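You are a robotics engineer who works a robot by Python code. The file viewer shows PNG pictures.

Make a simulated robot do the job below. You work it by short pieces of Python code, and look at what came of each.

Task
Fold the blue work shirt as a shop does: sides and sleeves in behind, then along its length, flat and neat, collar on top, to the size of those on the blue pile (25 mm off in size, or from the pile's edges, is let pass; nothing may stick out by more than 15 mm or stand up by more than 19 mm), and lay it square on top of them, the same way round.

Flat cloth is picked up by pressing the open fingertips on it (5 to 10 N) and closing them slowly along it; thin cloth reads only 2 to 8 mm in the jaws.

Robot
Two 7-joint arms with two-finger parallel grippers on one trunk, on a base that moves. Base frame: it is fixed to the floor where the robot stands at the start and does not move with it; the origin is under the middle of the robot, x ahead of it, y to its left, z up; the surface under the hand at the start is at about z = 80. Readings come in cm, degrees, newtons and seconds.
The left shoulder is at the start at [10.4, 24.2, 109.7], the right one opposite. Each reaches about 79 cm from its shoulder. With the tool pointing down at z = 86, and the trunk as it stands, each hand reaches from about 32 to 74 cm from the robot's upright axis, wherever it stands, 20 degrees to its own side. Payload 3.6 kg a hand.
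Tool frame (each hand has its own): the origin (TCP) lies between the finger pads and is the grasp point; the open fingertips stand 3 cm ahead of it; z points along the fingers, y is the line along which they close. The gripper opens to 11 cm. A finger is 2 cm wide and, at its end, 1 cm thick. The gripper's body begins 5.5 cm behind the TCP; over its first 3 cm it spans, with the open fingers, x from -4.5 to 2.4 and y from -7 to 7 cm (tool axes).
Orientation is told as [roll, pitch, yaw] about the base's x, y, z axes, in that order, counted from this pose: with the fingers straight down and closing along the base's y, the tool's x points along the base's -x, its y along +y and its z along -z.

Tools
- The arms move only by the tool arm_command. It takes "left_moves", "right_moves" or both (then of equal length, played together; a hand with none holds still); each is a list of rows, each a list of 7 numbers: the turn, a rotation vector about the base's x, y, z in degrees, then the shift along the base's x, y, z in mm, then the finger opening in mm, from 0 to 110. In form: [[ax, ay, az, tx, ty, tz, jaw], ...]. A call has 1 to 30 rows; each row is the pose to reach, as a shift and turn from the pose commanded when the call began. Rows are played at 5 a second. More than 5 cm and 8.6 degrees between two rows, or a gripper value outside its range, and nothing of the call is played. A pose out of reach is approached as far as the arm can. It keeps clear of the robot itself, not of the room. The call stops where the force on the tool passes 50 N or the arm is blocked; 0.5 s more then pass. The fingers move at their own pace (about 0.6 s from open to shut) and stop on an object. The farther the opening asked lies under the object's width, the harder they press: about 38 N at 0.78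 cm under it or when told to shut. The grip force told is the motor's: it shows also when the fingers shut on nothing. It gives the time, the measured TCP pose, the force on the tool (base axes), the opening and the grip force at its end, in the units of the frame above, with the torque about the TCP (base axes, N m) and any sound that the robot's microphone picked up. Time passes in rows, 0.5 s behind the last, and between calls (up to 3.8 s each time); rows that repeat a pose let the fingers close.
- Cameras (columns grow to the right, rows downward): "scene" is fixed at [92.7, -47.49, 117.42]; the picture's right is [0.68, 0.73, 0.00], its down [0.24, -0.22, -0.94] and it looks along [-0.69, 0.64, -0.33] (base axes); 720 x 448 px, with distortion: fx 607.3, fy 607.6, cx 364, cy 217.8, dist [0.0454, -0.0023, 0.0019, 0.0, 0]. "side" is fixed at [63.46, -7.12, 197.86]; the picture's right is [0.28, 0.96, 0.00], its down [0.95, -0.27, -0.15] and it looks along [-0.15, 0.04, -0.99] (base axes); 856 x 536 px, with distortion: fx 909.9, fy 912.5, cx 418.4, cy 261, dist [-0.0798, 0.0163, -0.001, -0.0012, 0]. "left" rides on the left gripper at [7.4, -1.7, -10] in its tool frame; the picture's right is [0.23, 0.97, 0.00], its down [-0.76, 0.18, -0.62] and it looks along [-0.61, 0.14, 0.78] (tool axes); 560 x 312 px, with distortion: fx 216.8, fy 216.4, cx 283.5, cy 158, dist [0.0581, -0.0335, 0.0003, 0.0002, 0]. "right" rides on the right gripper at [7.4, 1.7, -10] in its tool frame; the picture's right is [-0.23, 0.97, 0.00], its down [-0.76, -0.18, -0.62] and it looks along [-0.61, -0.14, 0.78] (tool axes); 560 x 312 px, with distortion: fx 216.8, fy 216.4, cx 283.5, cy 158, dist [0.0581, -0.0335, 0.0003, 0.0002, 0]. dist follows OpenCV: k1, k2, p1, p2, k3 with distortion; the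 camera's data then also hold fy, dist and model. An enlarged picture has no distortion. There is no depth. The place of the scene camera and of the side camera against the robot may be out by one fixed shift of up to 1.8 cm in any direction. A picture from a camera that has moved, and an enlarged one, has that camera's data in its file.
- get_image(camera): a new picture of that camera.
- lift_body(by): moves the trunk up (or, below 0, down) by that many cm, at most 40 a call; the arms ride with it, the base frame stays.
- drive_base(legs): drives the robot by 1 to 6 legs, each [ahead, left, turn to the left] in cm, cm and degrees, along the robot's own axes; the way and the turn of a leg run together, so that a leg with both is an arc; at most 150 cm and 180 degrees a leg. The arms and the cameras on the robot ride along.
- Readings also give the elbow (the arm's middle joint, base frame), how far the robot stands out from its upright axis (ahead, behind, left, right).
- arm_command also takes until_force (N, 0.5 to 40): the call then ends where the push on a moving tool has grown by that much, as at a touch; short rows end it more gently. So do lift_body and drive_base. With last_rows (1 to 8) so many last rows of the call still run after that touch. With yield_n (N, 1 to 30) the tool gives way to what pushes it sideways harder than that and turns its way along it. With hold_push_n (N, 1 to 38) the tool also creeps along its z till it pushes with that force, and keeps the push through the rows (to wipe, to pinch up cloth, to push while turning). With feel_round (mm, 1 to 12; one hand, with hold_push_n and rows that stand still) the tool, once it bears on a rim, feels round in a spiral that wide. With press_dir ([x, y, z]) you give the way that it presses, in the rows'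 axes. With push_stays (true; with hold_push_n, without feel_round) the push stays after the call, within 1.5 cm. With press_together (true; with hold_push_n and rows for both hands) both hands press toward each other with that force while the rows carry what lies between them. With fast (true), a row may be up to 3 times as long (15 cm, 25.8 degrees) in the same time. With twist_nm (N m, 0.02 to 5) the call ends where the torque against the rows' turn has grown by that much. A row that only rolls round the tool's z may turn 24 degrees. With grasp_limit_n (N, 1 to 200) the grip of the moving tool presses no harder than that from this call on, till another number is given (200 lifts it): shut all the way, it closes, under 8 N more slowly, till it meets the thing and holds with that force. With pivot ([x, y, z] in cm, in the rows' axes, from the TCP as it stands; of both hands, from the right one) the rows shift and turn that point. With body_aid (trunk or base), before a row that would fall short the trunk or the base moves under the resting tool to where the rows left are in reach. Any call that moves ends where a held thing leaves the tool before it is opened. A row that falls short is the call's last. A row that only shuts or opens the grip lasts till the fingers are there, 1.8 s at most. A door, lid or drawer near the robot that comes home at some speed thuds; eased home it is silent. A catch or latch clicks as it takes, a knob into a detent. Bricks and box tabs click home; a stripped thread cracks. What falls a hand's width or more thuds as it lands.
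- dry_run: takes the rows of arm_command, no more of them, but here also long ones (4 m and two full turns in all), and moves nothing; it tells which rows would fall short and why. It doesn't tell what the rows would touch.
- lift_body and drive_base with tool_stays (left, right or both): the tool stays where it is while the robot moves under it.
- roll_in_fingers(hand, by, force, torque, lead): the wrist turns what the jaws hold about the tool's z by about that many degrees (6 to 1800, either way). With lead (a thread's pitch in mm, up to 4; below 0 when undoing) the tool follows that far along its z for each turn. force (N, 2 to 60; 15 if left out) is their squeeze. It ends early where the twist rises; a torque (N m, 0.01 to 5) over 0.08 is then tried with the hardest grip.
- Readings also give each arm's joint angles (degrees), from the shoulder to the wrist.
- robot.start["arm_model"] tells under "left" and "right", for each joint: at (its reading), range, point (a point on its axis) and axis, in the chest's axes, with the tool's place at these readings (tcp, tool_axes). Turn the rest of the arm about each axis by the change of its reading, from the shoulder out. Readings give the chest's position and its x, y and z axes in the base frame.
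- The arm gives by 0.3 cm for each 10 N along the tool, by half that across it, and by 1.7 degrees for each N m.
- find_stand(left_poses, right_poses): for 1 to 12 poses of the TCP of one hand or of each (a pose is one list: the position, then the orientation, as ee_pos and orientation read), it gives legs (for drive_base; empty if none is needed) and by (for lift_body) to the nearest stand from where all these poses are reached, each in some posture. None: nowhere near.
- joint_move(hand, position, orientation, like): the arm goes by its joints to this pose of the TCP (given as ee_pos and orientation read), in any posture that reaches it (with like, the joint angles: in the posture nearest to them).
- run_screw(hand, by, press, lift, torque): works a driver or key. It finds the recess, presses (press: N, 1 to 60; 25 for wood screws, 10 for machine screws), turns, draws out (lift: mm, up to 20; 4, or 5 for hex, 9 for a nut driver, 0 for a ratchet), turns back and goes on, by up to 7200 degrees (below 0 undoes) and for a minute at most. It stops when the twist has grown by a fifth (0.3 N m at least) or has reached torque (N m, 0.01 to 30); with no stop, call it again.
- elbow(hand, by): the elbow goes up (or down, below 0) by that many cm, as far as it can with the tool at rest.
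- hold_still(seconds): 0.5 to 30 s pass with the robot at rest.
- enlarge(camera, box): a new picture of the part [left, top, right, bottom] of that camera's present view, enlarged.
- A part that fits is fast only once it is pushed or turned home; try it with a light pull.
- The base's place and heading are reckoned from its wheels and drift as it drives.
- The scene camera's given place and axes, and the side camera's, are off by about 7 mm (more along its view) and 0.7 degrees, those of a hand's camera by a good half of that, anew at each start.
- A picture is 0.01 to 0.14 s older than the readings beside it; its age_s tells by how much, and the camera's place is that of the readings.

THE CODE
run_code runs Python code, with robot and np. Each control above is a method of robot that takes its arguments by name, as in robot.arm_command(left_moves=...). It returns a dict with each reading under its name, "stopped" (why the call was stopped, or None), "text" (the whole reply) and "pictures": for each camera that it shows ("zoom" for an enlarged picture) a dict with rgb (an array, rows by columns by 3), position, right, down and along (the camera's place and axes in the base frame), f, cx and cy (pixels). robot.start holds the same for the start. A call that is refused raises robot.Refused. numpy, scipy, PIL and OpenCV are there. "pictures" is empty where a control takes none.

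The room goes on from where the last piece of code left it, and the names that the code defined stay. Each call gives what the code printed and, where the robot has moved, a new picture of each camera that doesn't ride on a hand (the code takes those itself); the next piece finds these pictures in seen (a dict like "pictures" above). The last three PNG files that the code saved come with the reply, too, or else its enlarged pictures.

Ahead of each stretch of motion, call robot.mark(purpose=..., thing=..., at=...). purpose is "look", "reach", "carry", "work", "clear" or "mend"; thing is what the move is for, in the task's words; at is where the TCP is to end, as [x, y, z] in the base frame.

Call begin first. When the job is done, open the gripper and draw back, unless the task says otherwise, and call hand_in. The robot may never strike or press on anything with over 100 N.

Request:
begin()

```text
The code runs in /workdir/runs/start0.
clock: 0.0
left_ee_pos: [46.05, 13.83, 110.82]
left_orientation: [-0.3, 0.2, 0.5]
left_contact_force: [0.0, 0.0, 0.0]
left_wrist_torque: [0.0, 0.0, 0.0]
left_finger_gap: 11.0
left_grip_force: 0.0
left_joint angles: [139.6, 34.2, -98.4, 102.3, 161.2, -117.6, 107.6]
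left_elbow: [32.8, 39.32, 125.5]
right_ee_pos: [43.67, -18.09, 113.24]
right_orientation: [-0.1, 0.5, 0.3]
right_contact_force: [0.0, 0.0, 0.0]
right_wrist_torque: [0.0, 0.0, 0.0]
right_finger_gap: 11.0
right_grip_force: 0.2
right_joint angles: [139.8, 41.7, -92.7, 106.1, -103.7, 129.2, -159.2]
right_elbow: [30.83, -42.7, 124.49]
trunk travel left (down, up): [-21.4, 54.9]
robot x, y, heading: [-0.14, -0.03, 0.0]
stands out: [51.0, 27.0, 46.0, 49.0]
chest position: [8.53, -0.0, 110.14]
chest axes: [[0.9719, 0.0, -0.2353], [0.0, 1.0, 0.0], [0.2353, 0.0, 0.9719]]
at 0 s; pictures: scene, side
```

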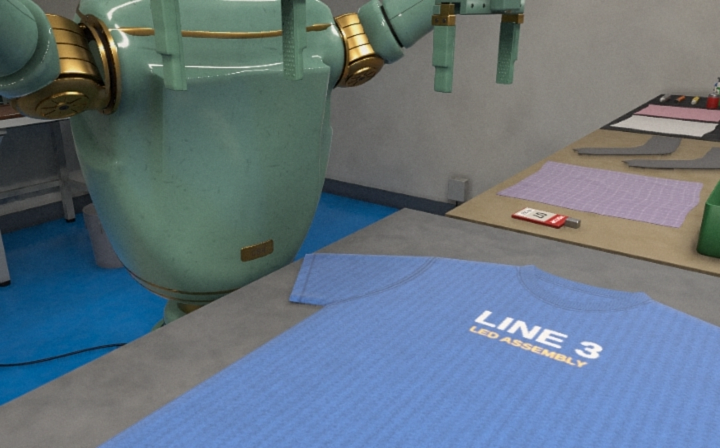

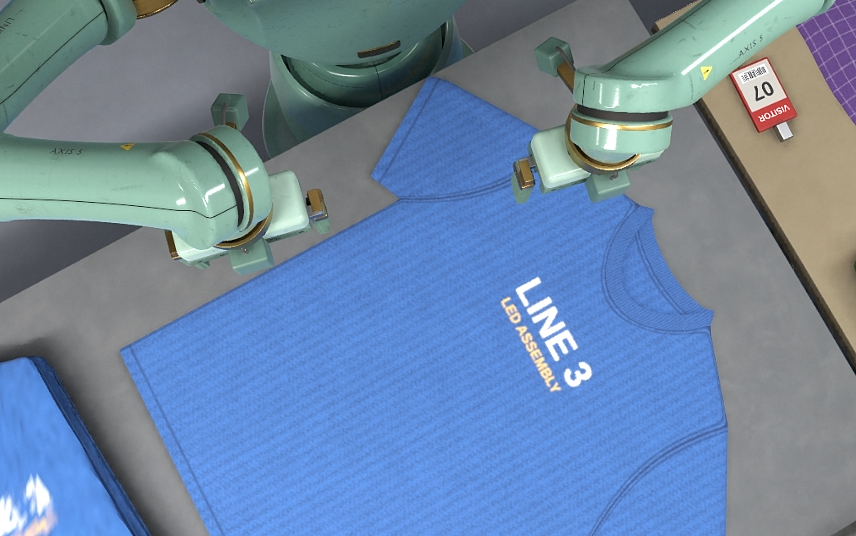

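```python
import numpy as np, cv2
from PIL import Image
print(robot.start.keys())
print(robot.start['arm_model'])
P={}
for c in ['scene','side','left','right']:
    r=robot.get_image(camera=c)
    p=r['pictures'][c]; P[c]=p
    print(c,{k:v for k,v in p.items() if k!='rgb'})
    Image.fromarray(p['rgb']).save(f'{c}0.png')
for c in ['left','right']:
    Image.fromarray(P[c]['rgb']).resize((1120,624),Image.LANCZOS).save(f'{c}0b.png')
```

```text
dict_keys(['stopped', 'text', 'clock', 'left_ee_pos', 'left_orientation', 'left_contact_force', 'left_wrist_torque', 'left_finger_gap', 'left_grip_force', 'left_joint angles', 'left_elbow', 'right_ee_pos', 'right_orientation', 'right_contact_force', 'right_wrist_torque', 'right_finger_gap', 'right_grip_force', 'right_joint angles', 'right_elbow', 'trunk travel left (down, up)', 'robot x, y, heading', 'stands out', 'chest position', 'chest axes', 'pictures', 'arm_model'])
{'left': {'at': [139.57, 34.18, -98.37, 102.33, 161.25, -117.56, 107.63], 'range': [[-66.0, 170.0], [-23.0, 147.0], [-147.0, 147.0], [2.0, 144.0], [-164.0, 164.0], [-164.0, 164.0], [-172.0, 172.0]], 'point': [[1.93, 17.37, 0.01], [1.93, 24.17, 0.01], [6.95, 29.43, 5.91], [20.03, 39.32, 20.63], [25.04, 31.93, 24.35], [31.81, 13.93, 28.01], [33.09, 13.9, 22.66]], 'axis': [[0.0, -1.0, 0.0], [-0.7616, 0.0, 0.6481], [-0.5361, -0.5618, -0.63], [0.7004, 0.1205, -0.7035], [-0.3458, 0.9195, -0.1869], [-0.9211, 0.257, 0.2925], [-0.2329, 0.0048, 0.9725]], 'slides': [False, False, False, False, False, False, False], 'tcp': [36.23, 13.83, 9.53], 'tool_axes': [[-0.9725, -0.0094, -0.2328], [-0.008, 0.9999, -0.0069], [0.2329, -0.0048, -0.9725]]}, 'right': {'at': [139.78, 41.68, -92.67, 106.09, -103.67, 129.17, -159.21], 'range': [[-66.0, 170.0], [-23.0, 147.0], [-147.0, 147.0], [2.0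, 144.0], [-164.0, 164.0], [-164.0, 164.0], [-172.0, 172.0]], 'point': [[1.93, -17.37, 0.02], [1.93, -24.17, 0.02], [6.44, -30.39, 5.36], [18.32, -42.74, 19.21], [22.92, -35.69, 23.96], [29.04, -18.05, 29.85], [30.29, -18.06, 24.49]], 'axis': [[0.0, -1.0, 0.0], [0.7639, 0.0, -0.6453], [0.482, -0.6649, 0.5706], [-0.7431, 0.0348, 0.6683], [0.3125, 0.9011, 0.3005], [-0.1895, 0.8072, -0.5591], [0.2266, -0.0018, -0.974]], 'slides': [False, False, False, False, False, False, False], 'tcp': [33.35, -18.08, 11.34], 'tool_axes': [[-0.974, -0.0048, -0.2266], [-0.0043, 1.0, -0.0028], [0.2266, -0.0018, -0.974]]}}
scene {'position': array([ 92.7 , -47.49, 117.42]), 'right': array([0.6805, 0.7327, 0.    ]), 'down': array([ 0.2403, -0.2232, -0.9447]), 'along': array([-0.6922,  0.6429, -0.328 ]), 'f': 607.3, 'cx': 364.0, 'cy': 217.8, 'fy': 607.6, 'dist': array([ 0.0454, -0.0023,  0.0019,  0.    ,  0.    ]), 'model': 'radial', 'age_s': 0.058}
side {'position': array([ 63.46,  -7.12, 197.86]), 'right': array([0.2758, 0.9612, 0.    ]), 'down': array([ 0.9499, -0.2726, -0.1532]), 'along': array([-0.1473,  0.0423, -0.9882]), 'f': 909.9, 'cx': 418.4, 'cy': 261.0, 'fy': 912.5, 'dist': array([-0.0798,  0.0163, -0.001 , -0.0012,  0.    ]), 'model': 'radial', 'age_s': 0.077}
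left {'position': array([ 38.69,  12.08, 120.91]), 'right': array([-0.2389,  0.9711, -0.004 ]), 'down': array([0.7617, 0.1899, 0.6194]), 'along': array([ 0.6022,  0.1449, -0.785 ]), 'f': 216.8, 'cx': 283.5, 'cy': 158.0, 'fy': 216.4, 'dist': array([ 0.0581, -0.0335,  0.0003,  0.0002,  0.    ]), 'model': 'radial', 'age_s': 0.016}
right {'position': array([ 36.37, -16.41, 123.34]), 'right': array([ 0.2199,  0.9755, -0.004 ]), 'down': array([ 0.7692, -0.1709,  0.6158]), 'along': array([ 0.6   , -0.1384, -0.7879]), 'f': 216.8, 'cx': 283.5, 'cy': 158.0, 'fy': 216.4, 'dist': array([ 0.0581, -0.0335,  0.0003,  0.0002,  0.    ]), 'model': 'radial', 'age_s': 0.02}
at 0 s; pictures: right0.png, left0b.png, right0b.png
```

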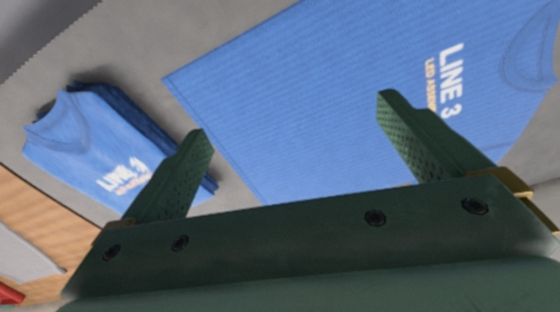

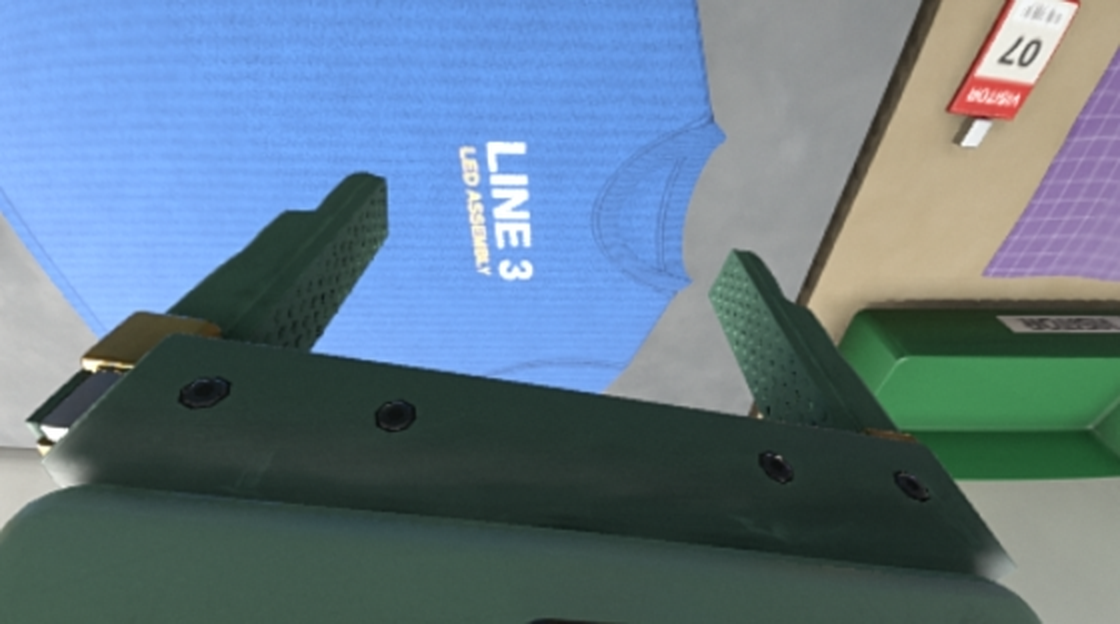

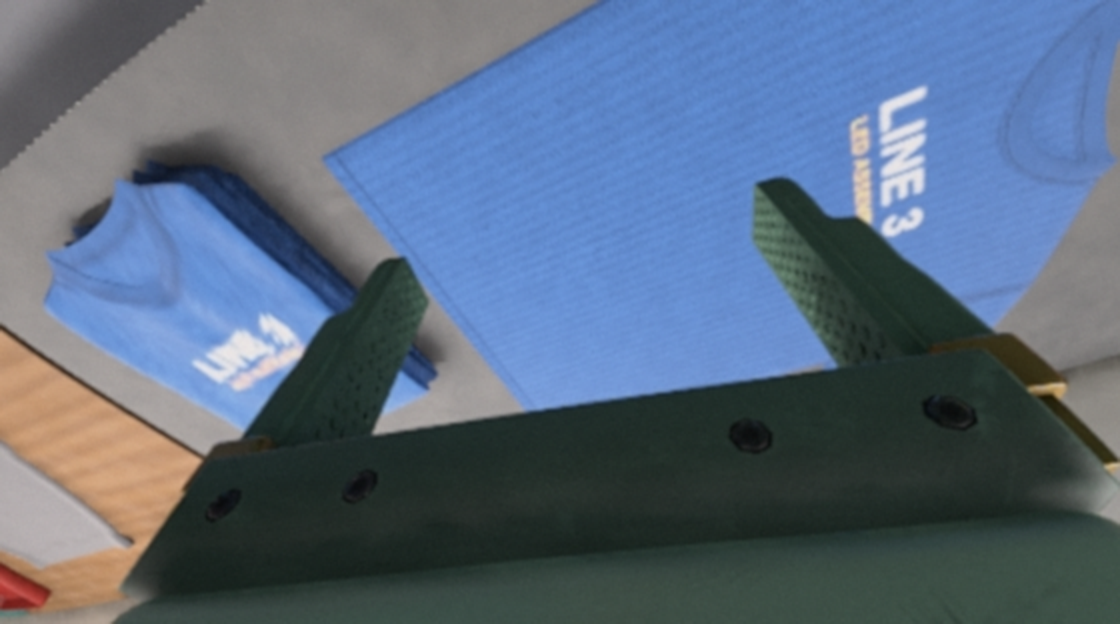

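```python
def Kd(p):
    K=np.array([[p['f'],0,p['cx']],[0,p.get('fy',p['f']),p['cy']],[0,0,1.]])
    d=np.array(p.get('dist',np.zeros(5)),float)
    return K,d
def Rm(p): return np.array([p['right'],p['down'],p['along']],float)
def ray(p,uv):
    K,d=Kd(p)
    n=cv2.undistortPoints(np.array(uv,float).reshape(-1,1,2),K,d).reshape(-1,2)
    v=np.c_[n,np.ones(len(n))]@Rm(p)
    return v
def bp(p,uv,z=80.):
    v=ray(p,uv); o=np.array(p['position'],float)
    t=(z-o[2])/v[:,2]
    return o+v*t[:,None]
def proj(p,X):
    X=np.array(X,float).reshape(-1,3)
    c=(X-np.array(p['position']))@Rm(p).T
    K,d=Kd(p)
    x=c[:,0]/c[:,2]; y=c[:,1]/c[:,2]; r2=x*x+y*y
    rad=1+d[0]*r2+d[1]*r2**2+d[4]*r2**3
    xd=x*rad+2*d[2]*x*y+d[3]*(r2+2*x*x); yd=y*rad+d[2]*(r2+2*y*y)+2*d[3]*x*y
    u=K[0,0]*xd+K[0,2]; v=K[1,1]*yd+K[1,2]
    bad=(c[:,2]<=0)|(r2>2.6)
    u[bad]=-1e4; v[bad]=-1e4
    return np.c_[u,v]
def ortho(p,z=80.,xr=(10,110),yr=(-80,60),s=8,grid=True):
    # picture: up = +x, left = +y
    xs=xr[1]-(np.arange(int((xr[1]-xr[0])*s))+.5)/s
    ys=yr[1]-(np.arange(int((yr[1]-yr[0])*s))+.5)/s
    Y,X=np.meshgrid(ys,xs)
    uv=proj(p,np.c_[X.ravel(),Y.ravel(),np.full(X.size,z)])
    im=cv2.remap(np.ascontiguousarray(p['rgb']),uv[:,0].reshape(X.shape).astype(np.float32),uv[:,1].reshape(X.shape).astype(np.float32),cv2.INTER_CUBIC)
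    if grid: im=addgrid(im,xr,yr,s)
    return im
def addgrid(im,xr,yr,s,step=10):
    im=im.copy(); ov=im.copy()
    for x in np.arange(np.ceil(xr[0]/step)*step,xr[1]+.1,step):
        r=int((xr[1]-x)*s); cv2.line(ov,(0,r),(im.shape[1],r),(255,255,0),1); cv2.putText(im,f'{x:.0f}',(2,r-2),0,.45,(255,255,0),1);cv2.putText(ov,f'{x:.0f}',(2,r-2),0,.45,(255,255,0),1)
    for y in np.arange(np.ceil(yr[0]/step)*step,yr[1]+.1,step):
        c=int((yr[1]-y)*s); cv2.line(ov,(c,0),(c,im.shape[0]),(255,255,0),1); cv2.putText(im,f'{y:.0f}',(c+2,12),0,.45,(255,255,0),1);cv2.putText(ov,f'{y:.0f}',(c+2,12),0,.45,(255,255,0),1)
    return cv2.addWeighted(im,.65,ov,.35,0)
for c in ['side','right','scene']:
    Image.fromarray(ortho(P[c])).save(f'o_{c}.png')
```

```text
at 0 s; pictures: o_side.png, o_right.png, o_scene.png
```

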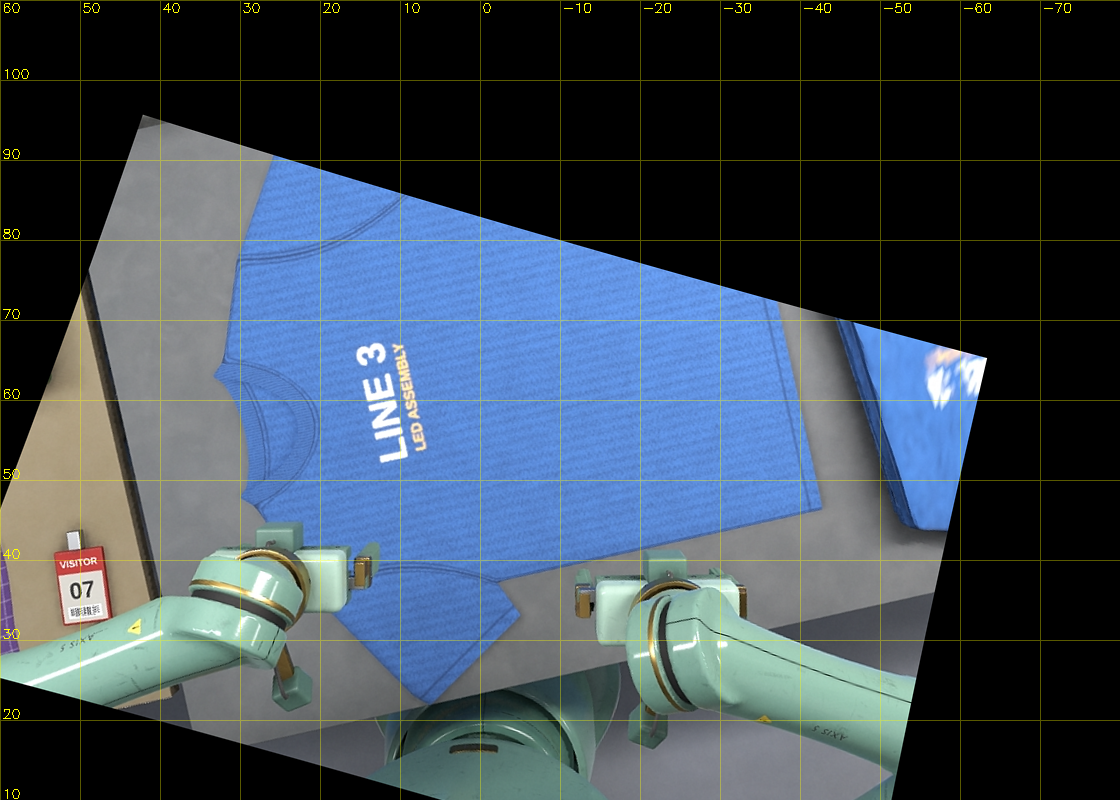

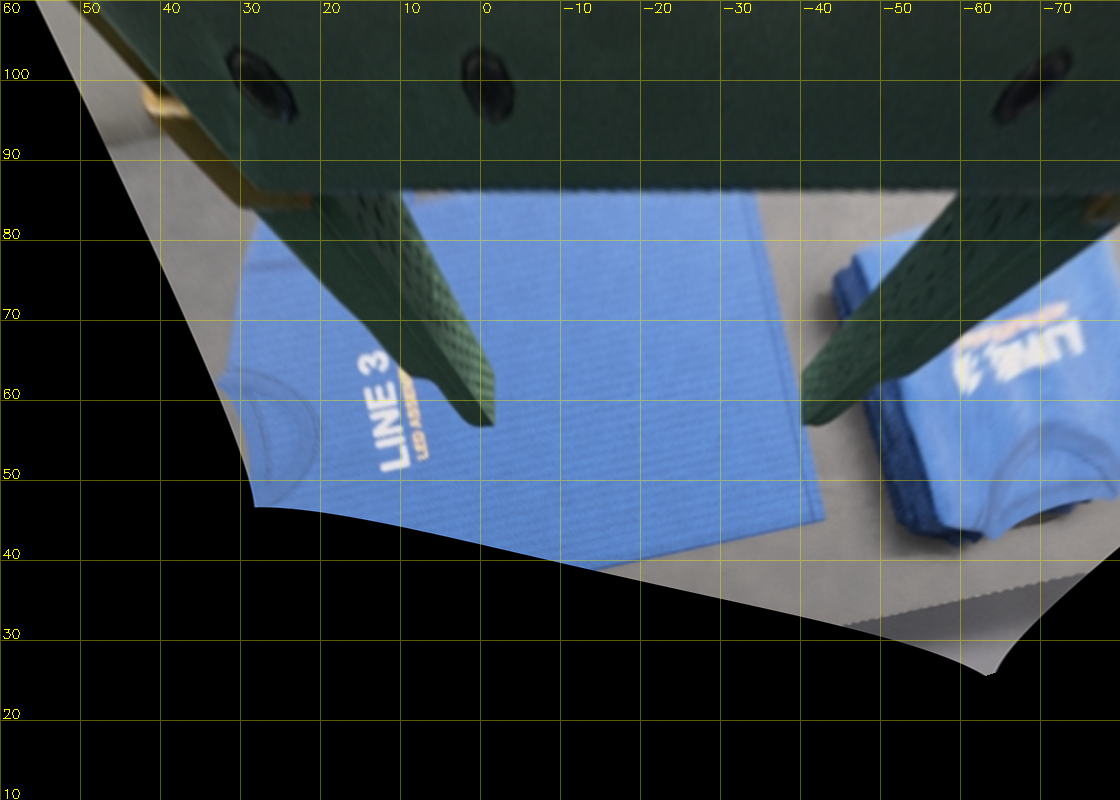

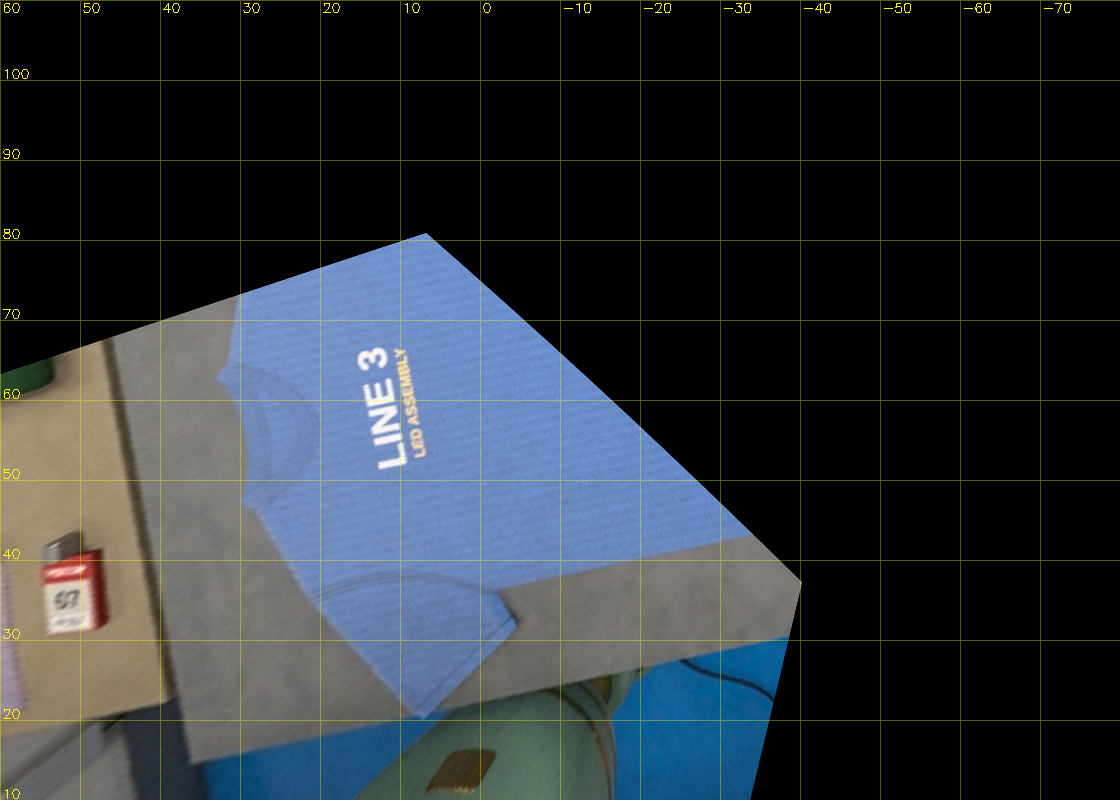

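```python
Image.fromarray(ortho(P['left'],xr=(20,130),yr=(-50,80))).save('o_left.png')
r=robot.enlarge(camera='right',box=[0,50,240,240]); Z1=r['pictures']['zoom']; print(Z1['rgb'].shape,{k:v for k,v in Z1.items() if k!='rgb'})
Image.fromarray(Z1['rgb']).save('z1.png')
r=robot.enlarge(camera='side',box=[0,330,206,536]); Z2=r['pictures']['zoom']; print(Z2['rgb'].shape,{k:v for k,v in Z2.items() if k!='rgb'})
Image.fromarray(Z2['rgb']).save('z2.png')
```

```text
(312, 560, 3) {'position': array([ 36.37, -16.41, 123.34]), 'right': array([ 0.2199,  0.9755, -0.004 ]), 'down': array([ 0.7692, -0.1709,  0.6158]), 'along': array([ 0.6   , -0.1384, -0.7879]), 'f': 348.9, 'cx': 547.9, 'cy': 178.3, 'age_s': 0.02}
(537, 856, 3) {'position': array([ 63.46,  -7.12, 197.86]), 'right': array([0.2758, 0.9612, 0.    ]), 'down': array([ 0.9499, -0.2726, -0.1532]), 'along': array([-0.1473,  0.0423, -0.9882]), 'f': 2305.1, 'cx': 1152.7, 'cy': -175.4, 'age_s': 0.077}
at 0 s; pictures: o_left.png, z1.png, z2.png
```

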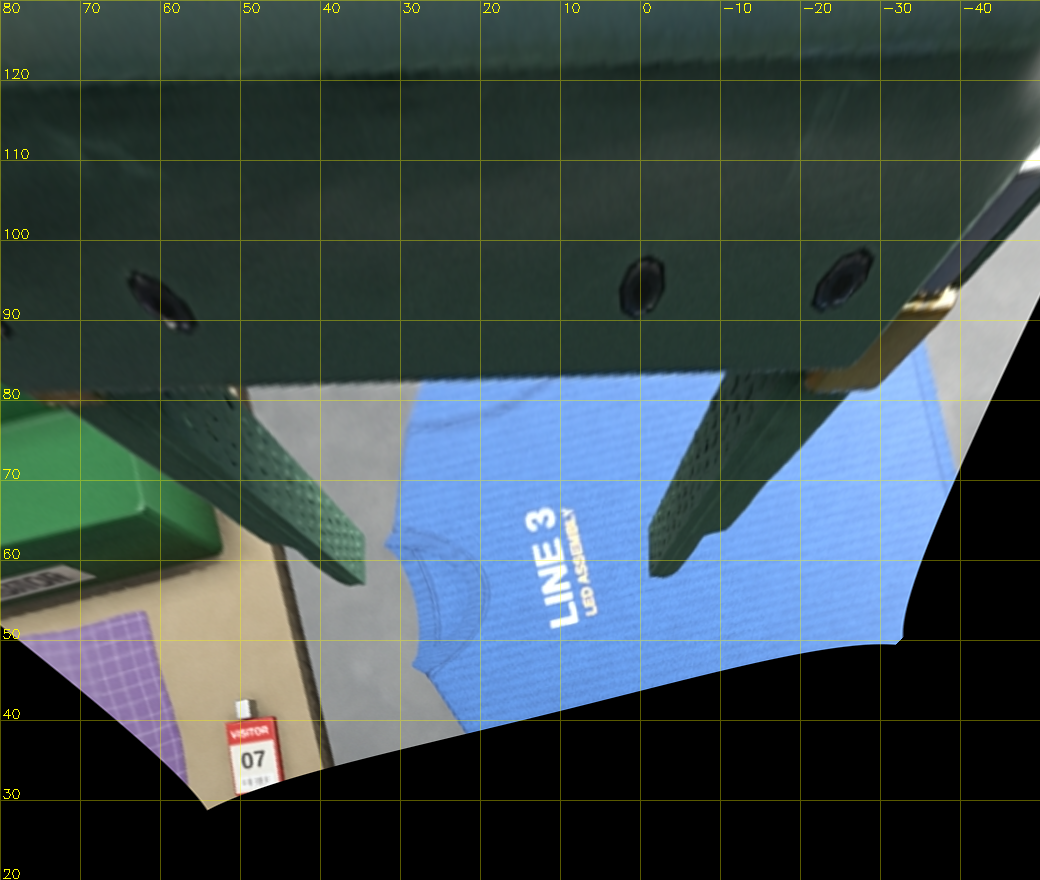

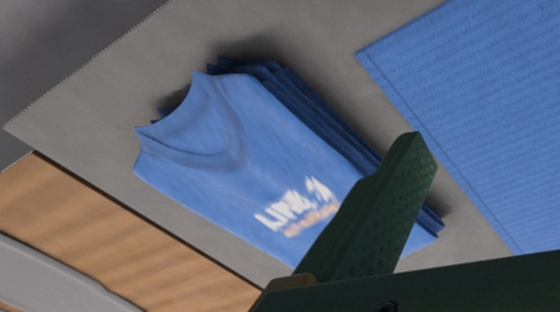

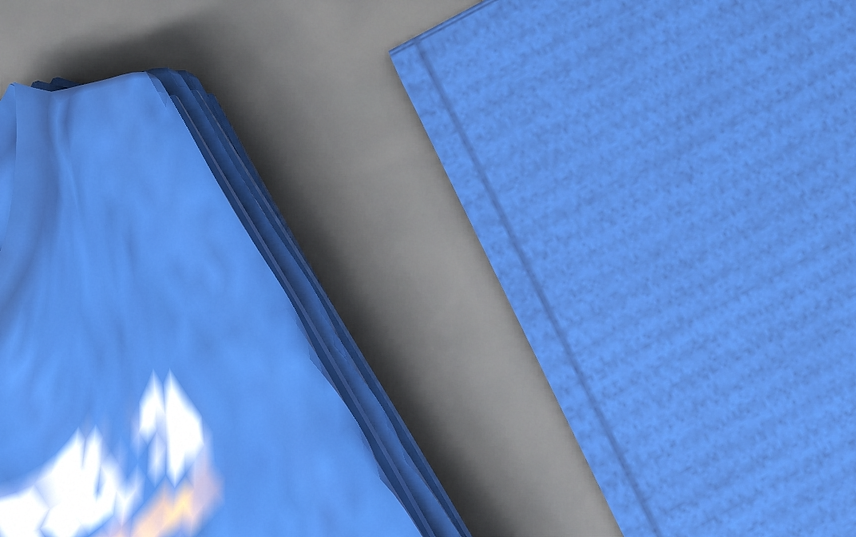

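```python
r=robot.enlarge(camera='scene',box=[500,240,680,340]); Image.fromarray(r['pictures']['zoom']['rgb']).save('z1.png')
r=robot.enlarge(camera='scene',box=[270,240,400,330]); Image.fromarray(r['pictures']['zoom']['rgb']).save('z2.png')
r=robot.enlarge(camera='right',box=[10,70,130,170]); Z3=r['pictures']['zoom']; Image.fromarray(Z3['rgb']).resize((1120,624),Image.LANCZOS).save('z3.png')
```

```text
at 0 s; pictures: z1.png, z2.png, z3.png
```

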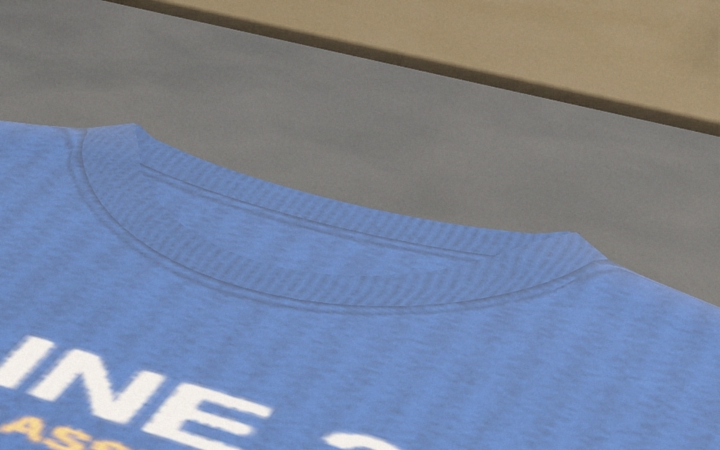

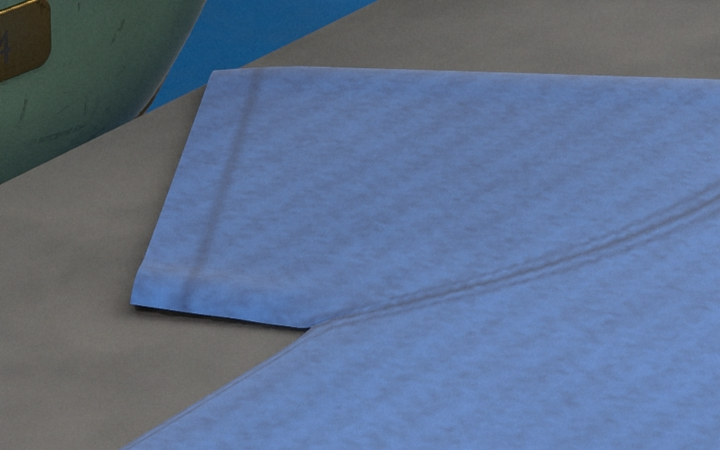

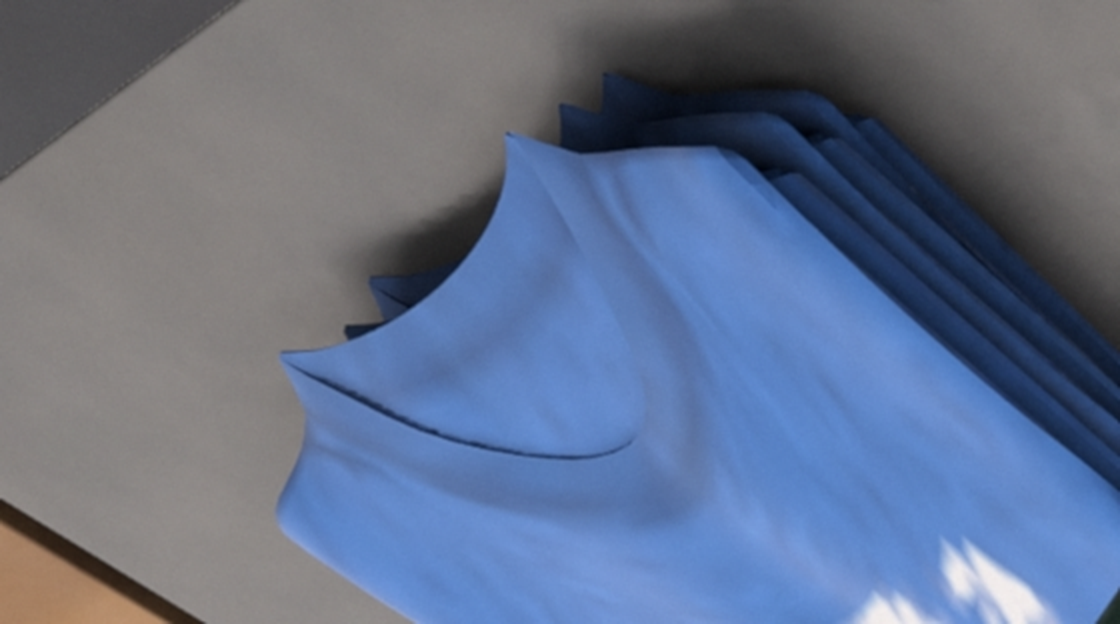

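```python
def tri(obs):
    A=np.zeros((3,3));b=np.zeros(3);L=[]
    for p,uv in obs:
        v=ray(p,[uv])[0]; v/=np.linalg.norm(v); o=np.array(p['position'],float)
        M=np.eye(3)-np.outer(v,v); A+=M; b+=M@o; L.append((M,o))
    X=np.linalg.solve(A,b)
    return X,[round(float(np.linalg.norm(M@(X-o))),2) for M,o in L]
np.set_printoptions(precision=2,suppress=True,linewidth=160)
TH=np.radians(11.8); U=np.array([np.cos(TH),np.sin(TH),0]); V=np.array([-np.sin(TH),np.cos(TH),0]); ZZ=np.array([0,0,1.])
def uvz(X): X=np.array(X,float); return np.stack([X@U,X@V,X@ZZ],-1)
def xyz(q): q=np.array(q,float); return q[...,0:1]*U+q[...,1:2]*V+q[...,2:3]*ZZ
h=lambda a,b:((a+.5)/2-.5,(b+.5)/2-.5)
for n,o in [('collar tip',[(Z2,(12,83)),(Z3,h(511,132))]),('corner',[(Z2,(147,71)),(Z3,h(718,148))]),('hem',[(Z2,(389,52)),(Z1,(355,53))]),('bottom corner',[(Z2,(186,70)),(Z3,h(815,92))])]:
    X,e=tri(o); print(n,X,uvz(X),e)
for z in [85,86,87,88]:
    print(z,uvz(bp(Z3,[h(511,132),h(282,352),h(718,148),h(277,515)],z))[:,:2].ravel(), uvz(bp(Z1,[(438,238),(290,268)],z))[:,:2].ravel())
print(uvz(bp(Z1,[(444,226),(3,128),(170,0),(35,152),(262,289)],80.5)))
def orthoT(p,z=80.,ur=(15,105),vr=(-100,40),s=8,grid=True,step=10):
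    us=ur[1]-(np.arange(int((ur[1]-ur[0])*s))+.5)/s
    vs=vr[1]-(np.arange(int((vr[1]-vr[0])*s))+.5)/s
    Vv,Uu=np.meshgrid(vs,us)
    uv=proj(p,xyz(np.c_[Uu.ravel(),Vv.ravel(),np.full(Uu.size,z)]))
    im=cv2.remap(np.ascontiguousarray(p['rgb']),uv[:,0].reshape(Uu.shape).astype(np.float32),uv[:,1].reshape(Uu.shape).astype(np.float32),cv2.INTER_CUBIC)
    if grid: im=addgrid(im,ur,vr,s,step)
    return im
Image.fromarray(orthoT(P['side'],ur=(15,100),vr=(-80,35),s=11,step=5)).save('a.png')
Image.fromarray(orthoT(Z1,z=86.5,ur=(15,75),vr=(-100,-45),s=14,step=5)).save('b.png')
```

```text
collar tip [ 42.6  -60.55  82.88] [ 29.32 -67.98  82.88] [0.64, 0.64]
corner [ 44.14 -53.51  84.11] [ 32.26 -61.4   84.11] [0.61, 0.61]
hem [ 45.78 -43.75  77.92] [ 35.87 -52.19  77.92] [0.51, 0.51]
bottom corner [ 43.98 -53.34  79.66] [ 32.14 -61.21  79.66] [0.53, 0.53]
85 [ 28.9  -66.02  30.56 -80.06  31.74 -60.93  34.5  -87.38] [ 63.27 -57.29  58.99 -85.56]
86 [ 28.98 -64.91  30.61 -78.59  31.75 -59.95  34.44 -85.72] [ 62.46 -56.4   58.29 -83.94]
87 [ 29.07 -63.8   30.65 -77.11  31.76 -58.98  34.38 -84.05] [ 61.65 -55.52  57.59 -82.32]
88 [ 29.16 -62.69  30.69 -75.64  31.78 -58.    34.32 -82.39] [ 60.84 -54.64  56.89 -80.7 ]
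[[  64.79  -58.47   80.5 ]
 [  22.79 -103.85   80.5 ]
 [  22.22  -65.54   80.5 ]
 [  26.83 -104.76   80.5 ]
 [  64.74 -103.97   80.5 ]]
at 0 s; pictures: a.png, b.png
```

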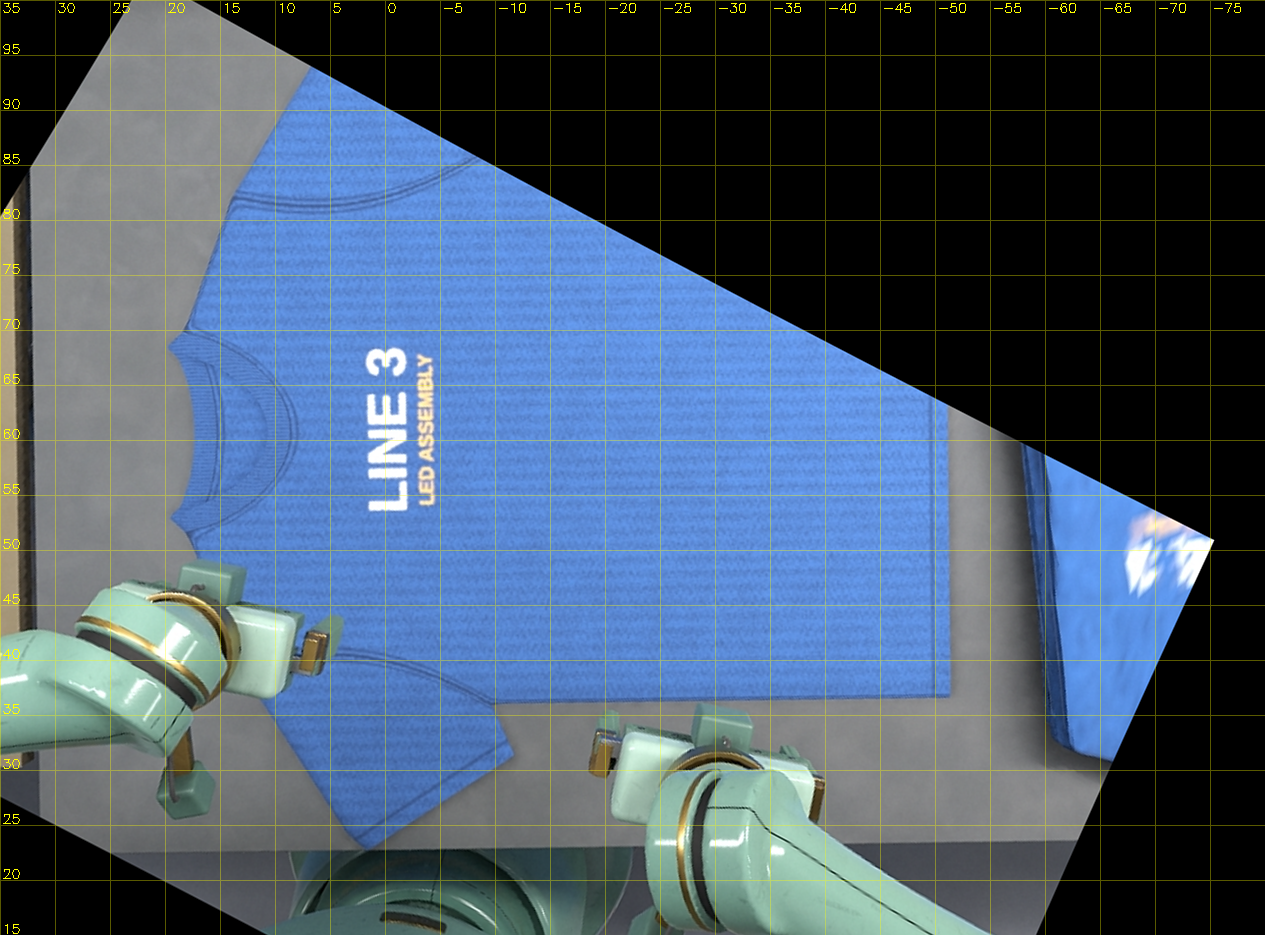

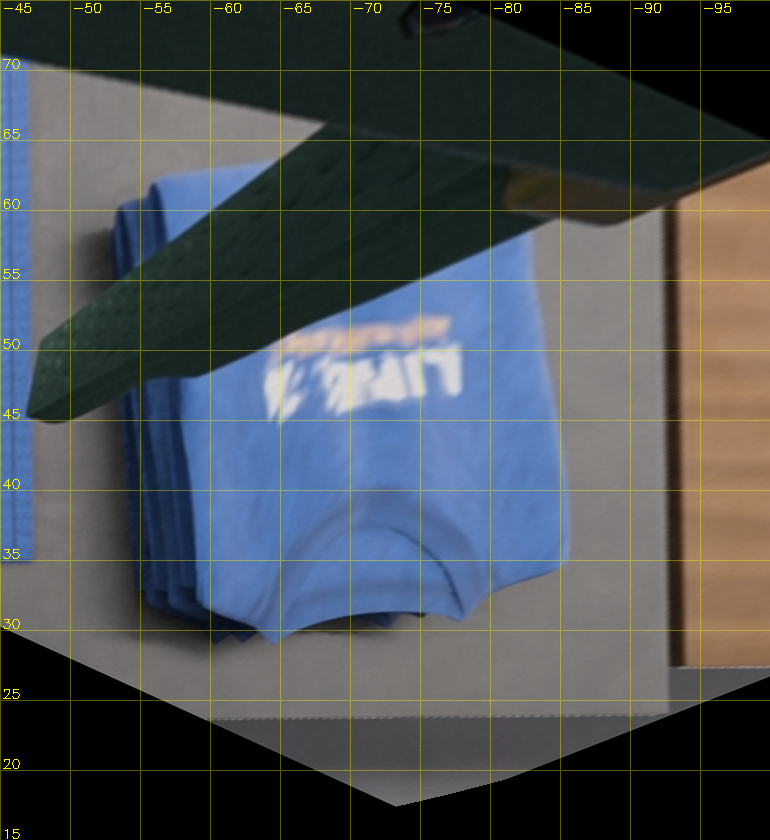

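```python
from scipy.spatial.transform import Rotation as Rot
R0=np.diag([-1.,1,-1])
def o2R(o): return Rot.from_euler('xyz',o,degrees=True).as_matrix()@R0
def R2o(R): return Rot.from_matrix(R@R0.T).as_euler('xyz',degrees=True)
def rv(ax,deg): return Rot.from_rotvec(np.array(ax,float)*np.radians(deg)).as_matrix()
THd=11.8
def RT(yaw,lean_u=0,lean_v=0):
    # yaw relative to table; lean_u>0: wrist leans toward +u ; lean_v>0: wrist leans toward +v
    return rv(V,lean_u)@rv(U,-lean_v)@rv(ZZ,THd+yaw)@R0
def pose(q,R): return [float(a) for a in list(xyz(q))+list(R2o(R))]
def fs(Lp,Rp):
    r=robot.find_stand(left_poses=Lp,right_poses=Rp); print(r['text'])
print(RT(-90,30)[:,2]@U, RT(-90)[:,0]@V, RT(0,0,30)[:,2]@V)
def both(seq,vl=13,vr=-48):
    return [pose((u,vl,z),RT(-90,l)) for u,z,l in seq],[pose((u,vr,z),RT(90,l)) for u,z,l in seq]
fs(*both([(47.3,83,0),(60,107,0),(34,83,-30)]))
fs(*both([(47.3,83,0),(60,107,0),(34,83,-30),(61,83,0),(36,107,0),(61,83,20)]))
fs(*both([(74.3,83,0),(50,107,0),(74.3,83,0)]))
fs(*both([(74.3,83,0),(50,107,0),(74.3,83,25)]))
fs([pose((66,-63,88),RT(90,30))],[pose((68,-82,88),RT(90,30))])
```

```text
-0.4999999999999999 0.9999999999999999 -0.49999999999999994
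legs: [[7.5, -7.5, 0.0], [0.0, 0.0, 15.0]]
by: 10.0
legs: None
by: None
legs: None
by: None
legs: None
by: None
legs: None
by: None
at 0 s; pictures: scene, side
```

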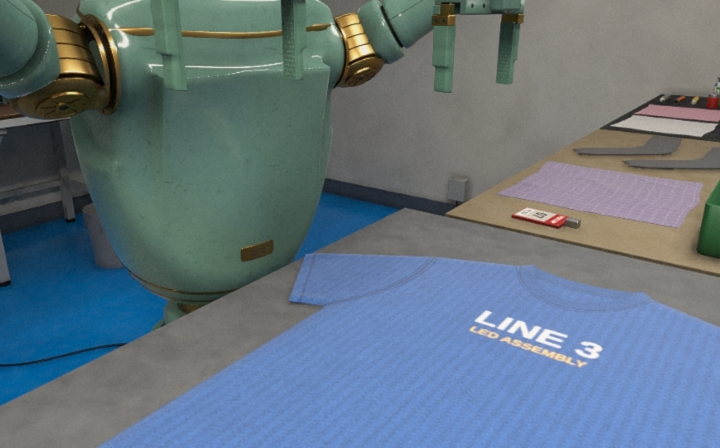

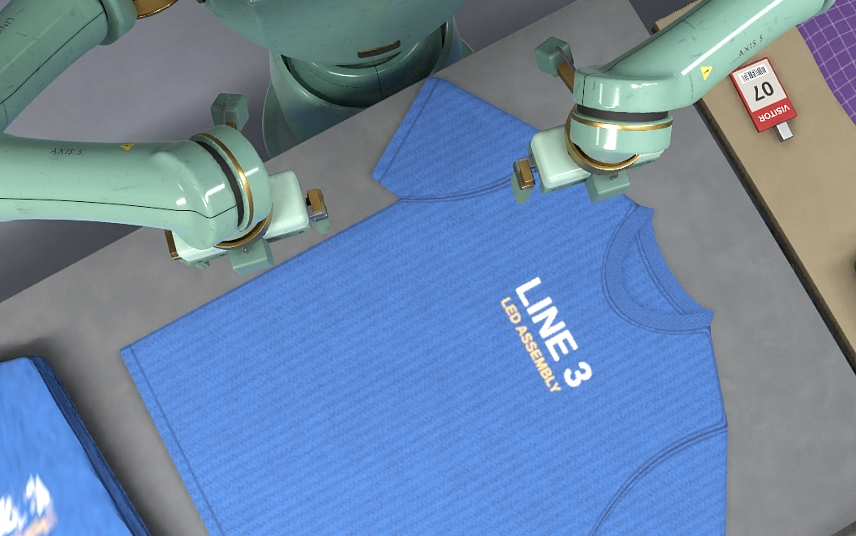

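```python
from scipy.optimize import least_squares
AM=robot.start['arm_model']
def fk(hand,q,full=False):
    m=AM[hand]; R=np.eye(3); t=np.zeros(3); pts=[]
    for i in range(7):
        a=np.array(m['axis'][i]); a/=np.linalg.norm(a); p=np.array(m['point'][i])
        pts.append(R@p+t)
        th=np.radians(q[i]-m['at'][i]); K=np.array([[0,-a[2],a[1]],[a[2],0,-a[0]],[-a[1],a[0],0]])
        Ri=np.eye(3)+np.sin(th)*K+(1-np.cos(th))*K@K
        t=R@(p-Ri@p)+t; R=R@Ri
    out=(R@np.array(m['tcp'])+t, R@np.array(m['tool_axes']).T)
    return out+(np.array(pts),) if full else out
S=robot.start
CP=np.array(S['chest position']); CA=np.array(S['chest axes']).T
print(CA)
for hd in ['left','right']:
    for nm,A in [('T',CA),('N',CA.T)]:
        p,R=fk(hd,AM[hd]['at']); print(hd,nm,CP+A@p,R2o(A@R),S[hd+'_ee_pos'])
    pts=fk(hd,AM[hd]['at'],True)[2]; print(np.linalg.norm(pts[3]-pts[1]),np.linalg.norm(pts[5]-pts[3]),np.linalg.norm(np.array(AM[hd]['tcp'])-pts[5]))
for rows in [[[0,0,0,300,100,-280,50]],[[0,0,0,350,100,-280,50]],[[0,0,-90,200,100,-280,50]]]:
    print(robot.dry_run(left_moves=rows)['text'])
print(robot.dry_run(right_moves=[[0,0,101,100,-100,-280,50]])['text'])
```

```text
[[ 0.97  0.    0.24]
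 [ 0.    1.    0.  ]
 [-0.24  0.    0.97]]
left T [ 45.98  13.83 110.88] [-0.28  0.15  0.54] [46.05, 13.83, 110.82]
left N [ 41.5   13.83 127.93] [ -0.55 -27.07   0.6 ] [46.05, 13.83, 110.82]
31.34193516680168 28.946241552229196 19.001494678050992
right T [ 43.61 -18.08 113.31] [-0.1   0.51  0.28] [43.67, -18.09, 113.24]
right N [ 38.27 -18.08 129.01] [ -0.24 -26.71   0.31] [43.67, -18.09, 113.24]
31.33262038195976 28.943463856283685 19.005186134316077
left hand would fall short: row 1 (row 1: the arm is stretched; short by 7.7 cm and 0.0 degrees; the last pose is in reach with the trunk moved by -15.0 cm; with body_aid the robot looks for a place from which the rows are in reach)
left hand would fall short: row 1 (row 1: the arm is stretched; short by 13.7 cm and 0.0 degrees; no clear posture reaches the last pose from here; it does with the base 10.0 cm ahead and 0.0 to the left and the trunk moved by -15.0; with body_aid the robot looks for a place from which the rows are in reach)
every row is in reach
right hand would fall short: row 1 (row 1: joint 7 at its end (1 is at the shoulder); short by 26.0 cm and 85.0 degrees; another posture of the arm reaches the last pose; with body_aid the robot looks for a place from which the rows are in reach)
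at 0 s; pictures: scene, side
```

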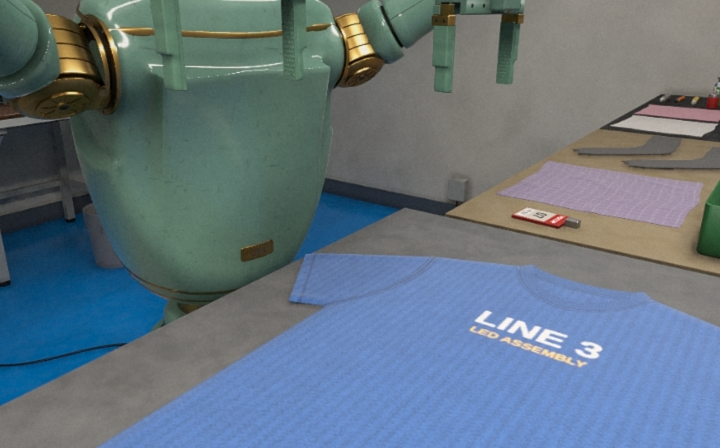

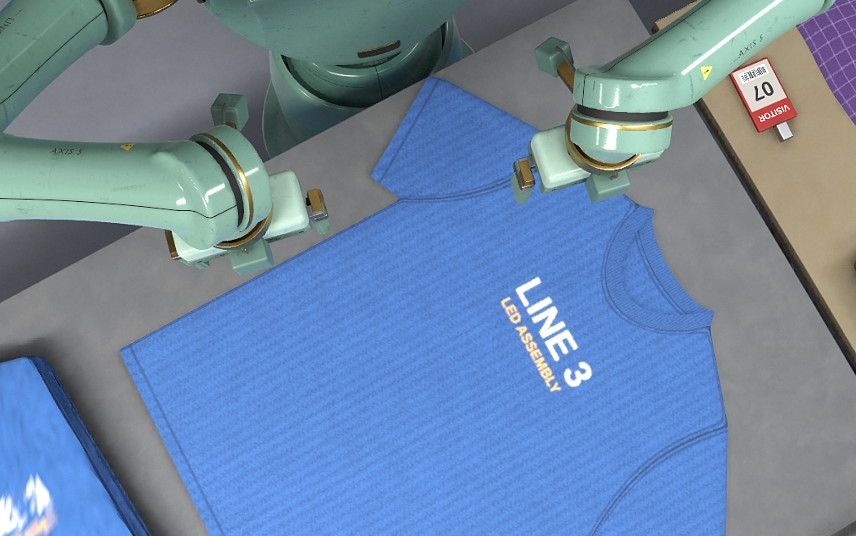

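```python
def rowsfrom(p0,Rr0,seq):
    rows=[]
    for p,R,j in seq:
        w=np.degrees(Rot.from_matrix(R@Rr0.T).as_rotvec())
        rows.append([float(a) for a in list(w)+list((np.array(p)-p0)*10)+[j]])
    return rows
def RR(yaw,lx=0,ly=0): return rv([0,1,0],lx)@rv([1,0,0],-ly)@rv(ZZ,yaw)@R0
def dry(hand,seq):
    rows=rowsfrom(np.array(S[hand+'_ee_pos']),o2R(S[hand+'_orientation']),seq)
    return robot.dry_run(**{hand+'_moves':rows})['text']
for u0 in [0,3]:
  for un in [33,37]:
    for hand,y in [('left',30.5),('right',-30.5)]:
        seq=[(47.3,83,0),(un+25,107,0),(un+10,92,-25),(un,83,-30),(un,92,-30),(un+27,92,0),(un+27,83,0),(un+2,107,15),(un+17,92,20),(un+27,83,20)]
        print(u0,un,dry(hand,[((u-u0,y,z),RR(-90,l),50) for u,z,l in seq]))
for u in [62,66,70,74,78]:
    r=robot.find_stand(left_poses=[pose((u,13,83),RT(-90))],right_poses=[pose((u,-48,83),RT(-90))]); print(u,r['legs'],r['by'])
```

```text
0 33 left hand would fall short: row 4, 5, 6, 8, 9 (row 4: joint 4 at its end (1 is at the shoulder); short by 12.1 cm and 5.0 degrees; another posture of the arm reaches the last pose; with body_aid the robot looks for a place from which the rows are in reach)
0 33 right hand would fall short: row 4, 5, 6 (row 4: joint 4 at its end (1 is at the shoulder); short by 12.1 cm and 5.0 degrees; another posture of the arm reaches the last pose; with body_aid the robot looks for a place from which the rows are in reach)
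0 37 left hand would fall short: row 4, 5, 6, 8, 10 (row 4: joint 4 at its end (1 is at the shoulder); short by 6.7 cm and 3.0 degrees; the last pose is in reach with the trunk moved by -10.0 cm; with body_aid the robot looks for a place from which the rows are in reach)
0 37 right hand would fall short: row 4, 5, 6, 10 (row 4: joint 4 at its end (1 is at the shoulder); short by 6.7 cm and 3.0 degrees; the last pose is in reach with the trunk moved by -10.0 cm; with body_aid the robot looks for a place from which the rows are in reach)
3 33 left hand would fall short: row 3, 4, 5, 6, 8, 9 (row 3: joint 4 at its end (1 is at the shoulder); short by 1.8 cm and 2.0 degrees; another posture of the arm reaches the last pose; with body_aid the robot looks for a place from which the rows are in reach)
3 33 right hand would fall short: row 3, 4, 5, 6 (row 3: joint 4 at its end (1 is at the shoulder); short by 1.8 cm and 2.0 degrees; another posture of the arm reaches the last pose; with body_aid the robot looks for a place from which the rows are in reach)
3 37 left hand would fall short: row 4, 5, 6, 8, 9 (row 4: joint 4 at its end (1 is at the shoulder); short by 10.8 cm and 5.0 degrees; another posture of the arm reaches the last pose; with body_aid the robot looks for a place from which the rows are in reach)
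3 37 right hand would fall short: row 4, 5, 6 (row 4: joint 4 at its end (1 is at the shoulder); short by 10.8 cm and 5.0 degrees; another posture of the arm reaches the last pose; with body_aid the robot looks for a place from which the rows are in reach)
62 [[7.5, -7.5, 0.0], [0.0, 0.0, 15.0]] 0.0
66 [[15.0, -7.5, 0.0], [0.0, 0.0, 15.0]] 10.0
70 [[15.0, -7.5, 0.0], [0.0, 0.0, 15.0]] 10.0
74 None None
78 None None
at 0 s; pictures: scene, side
```

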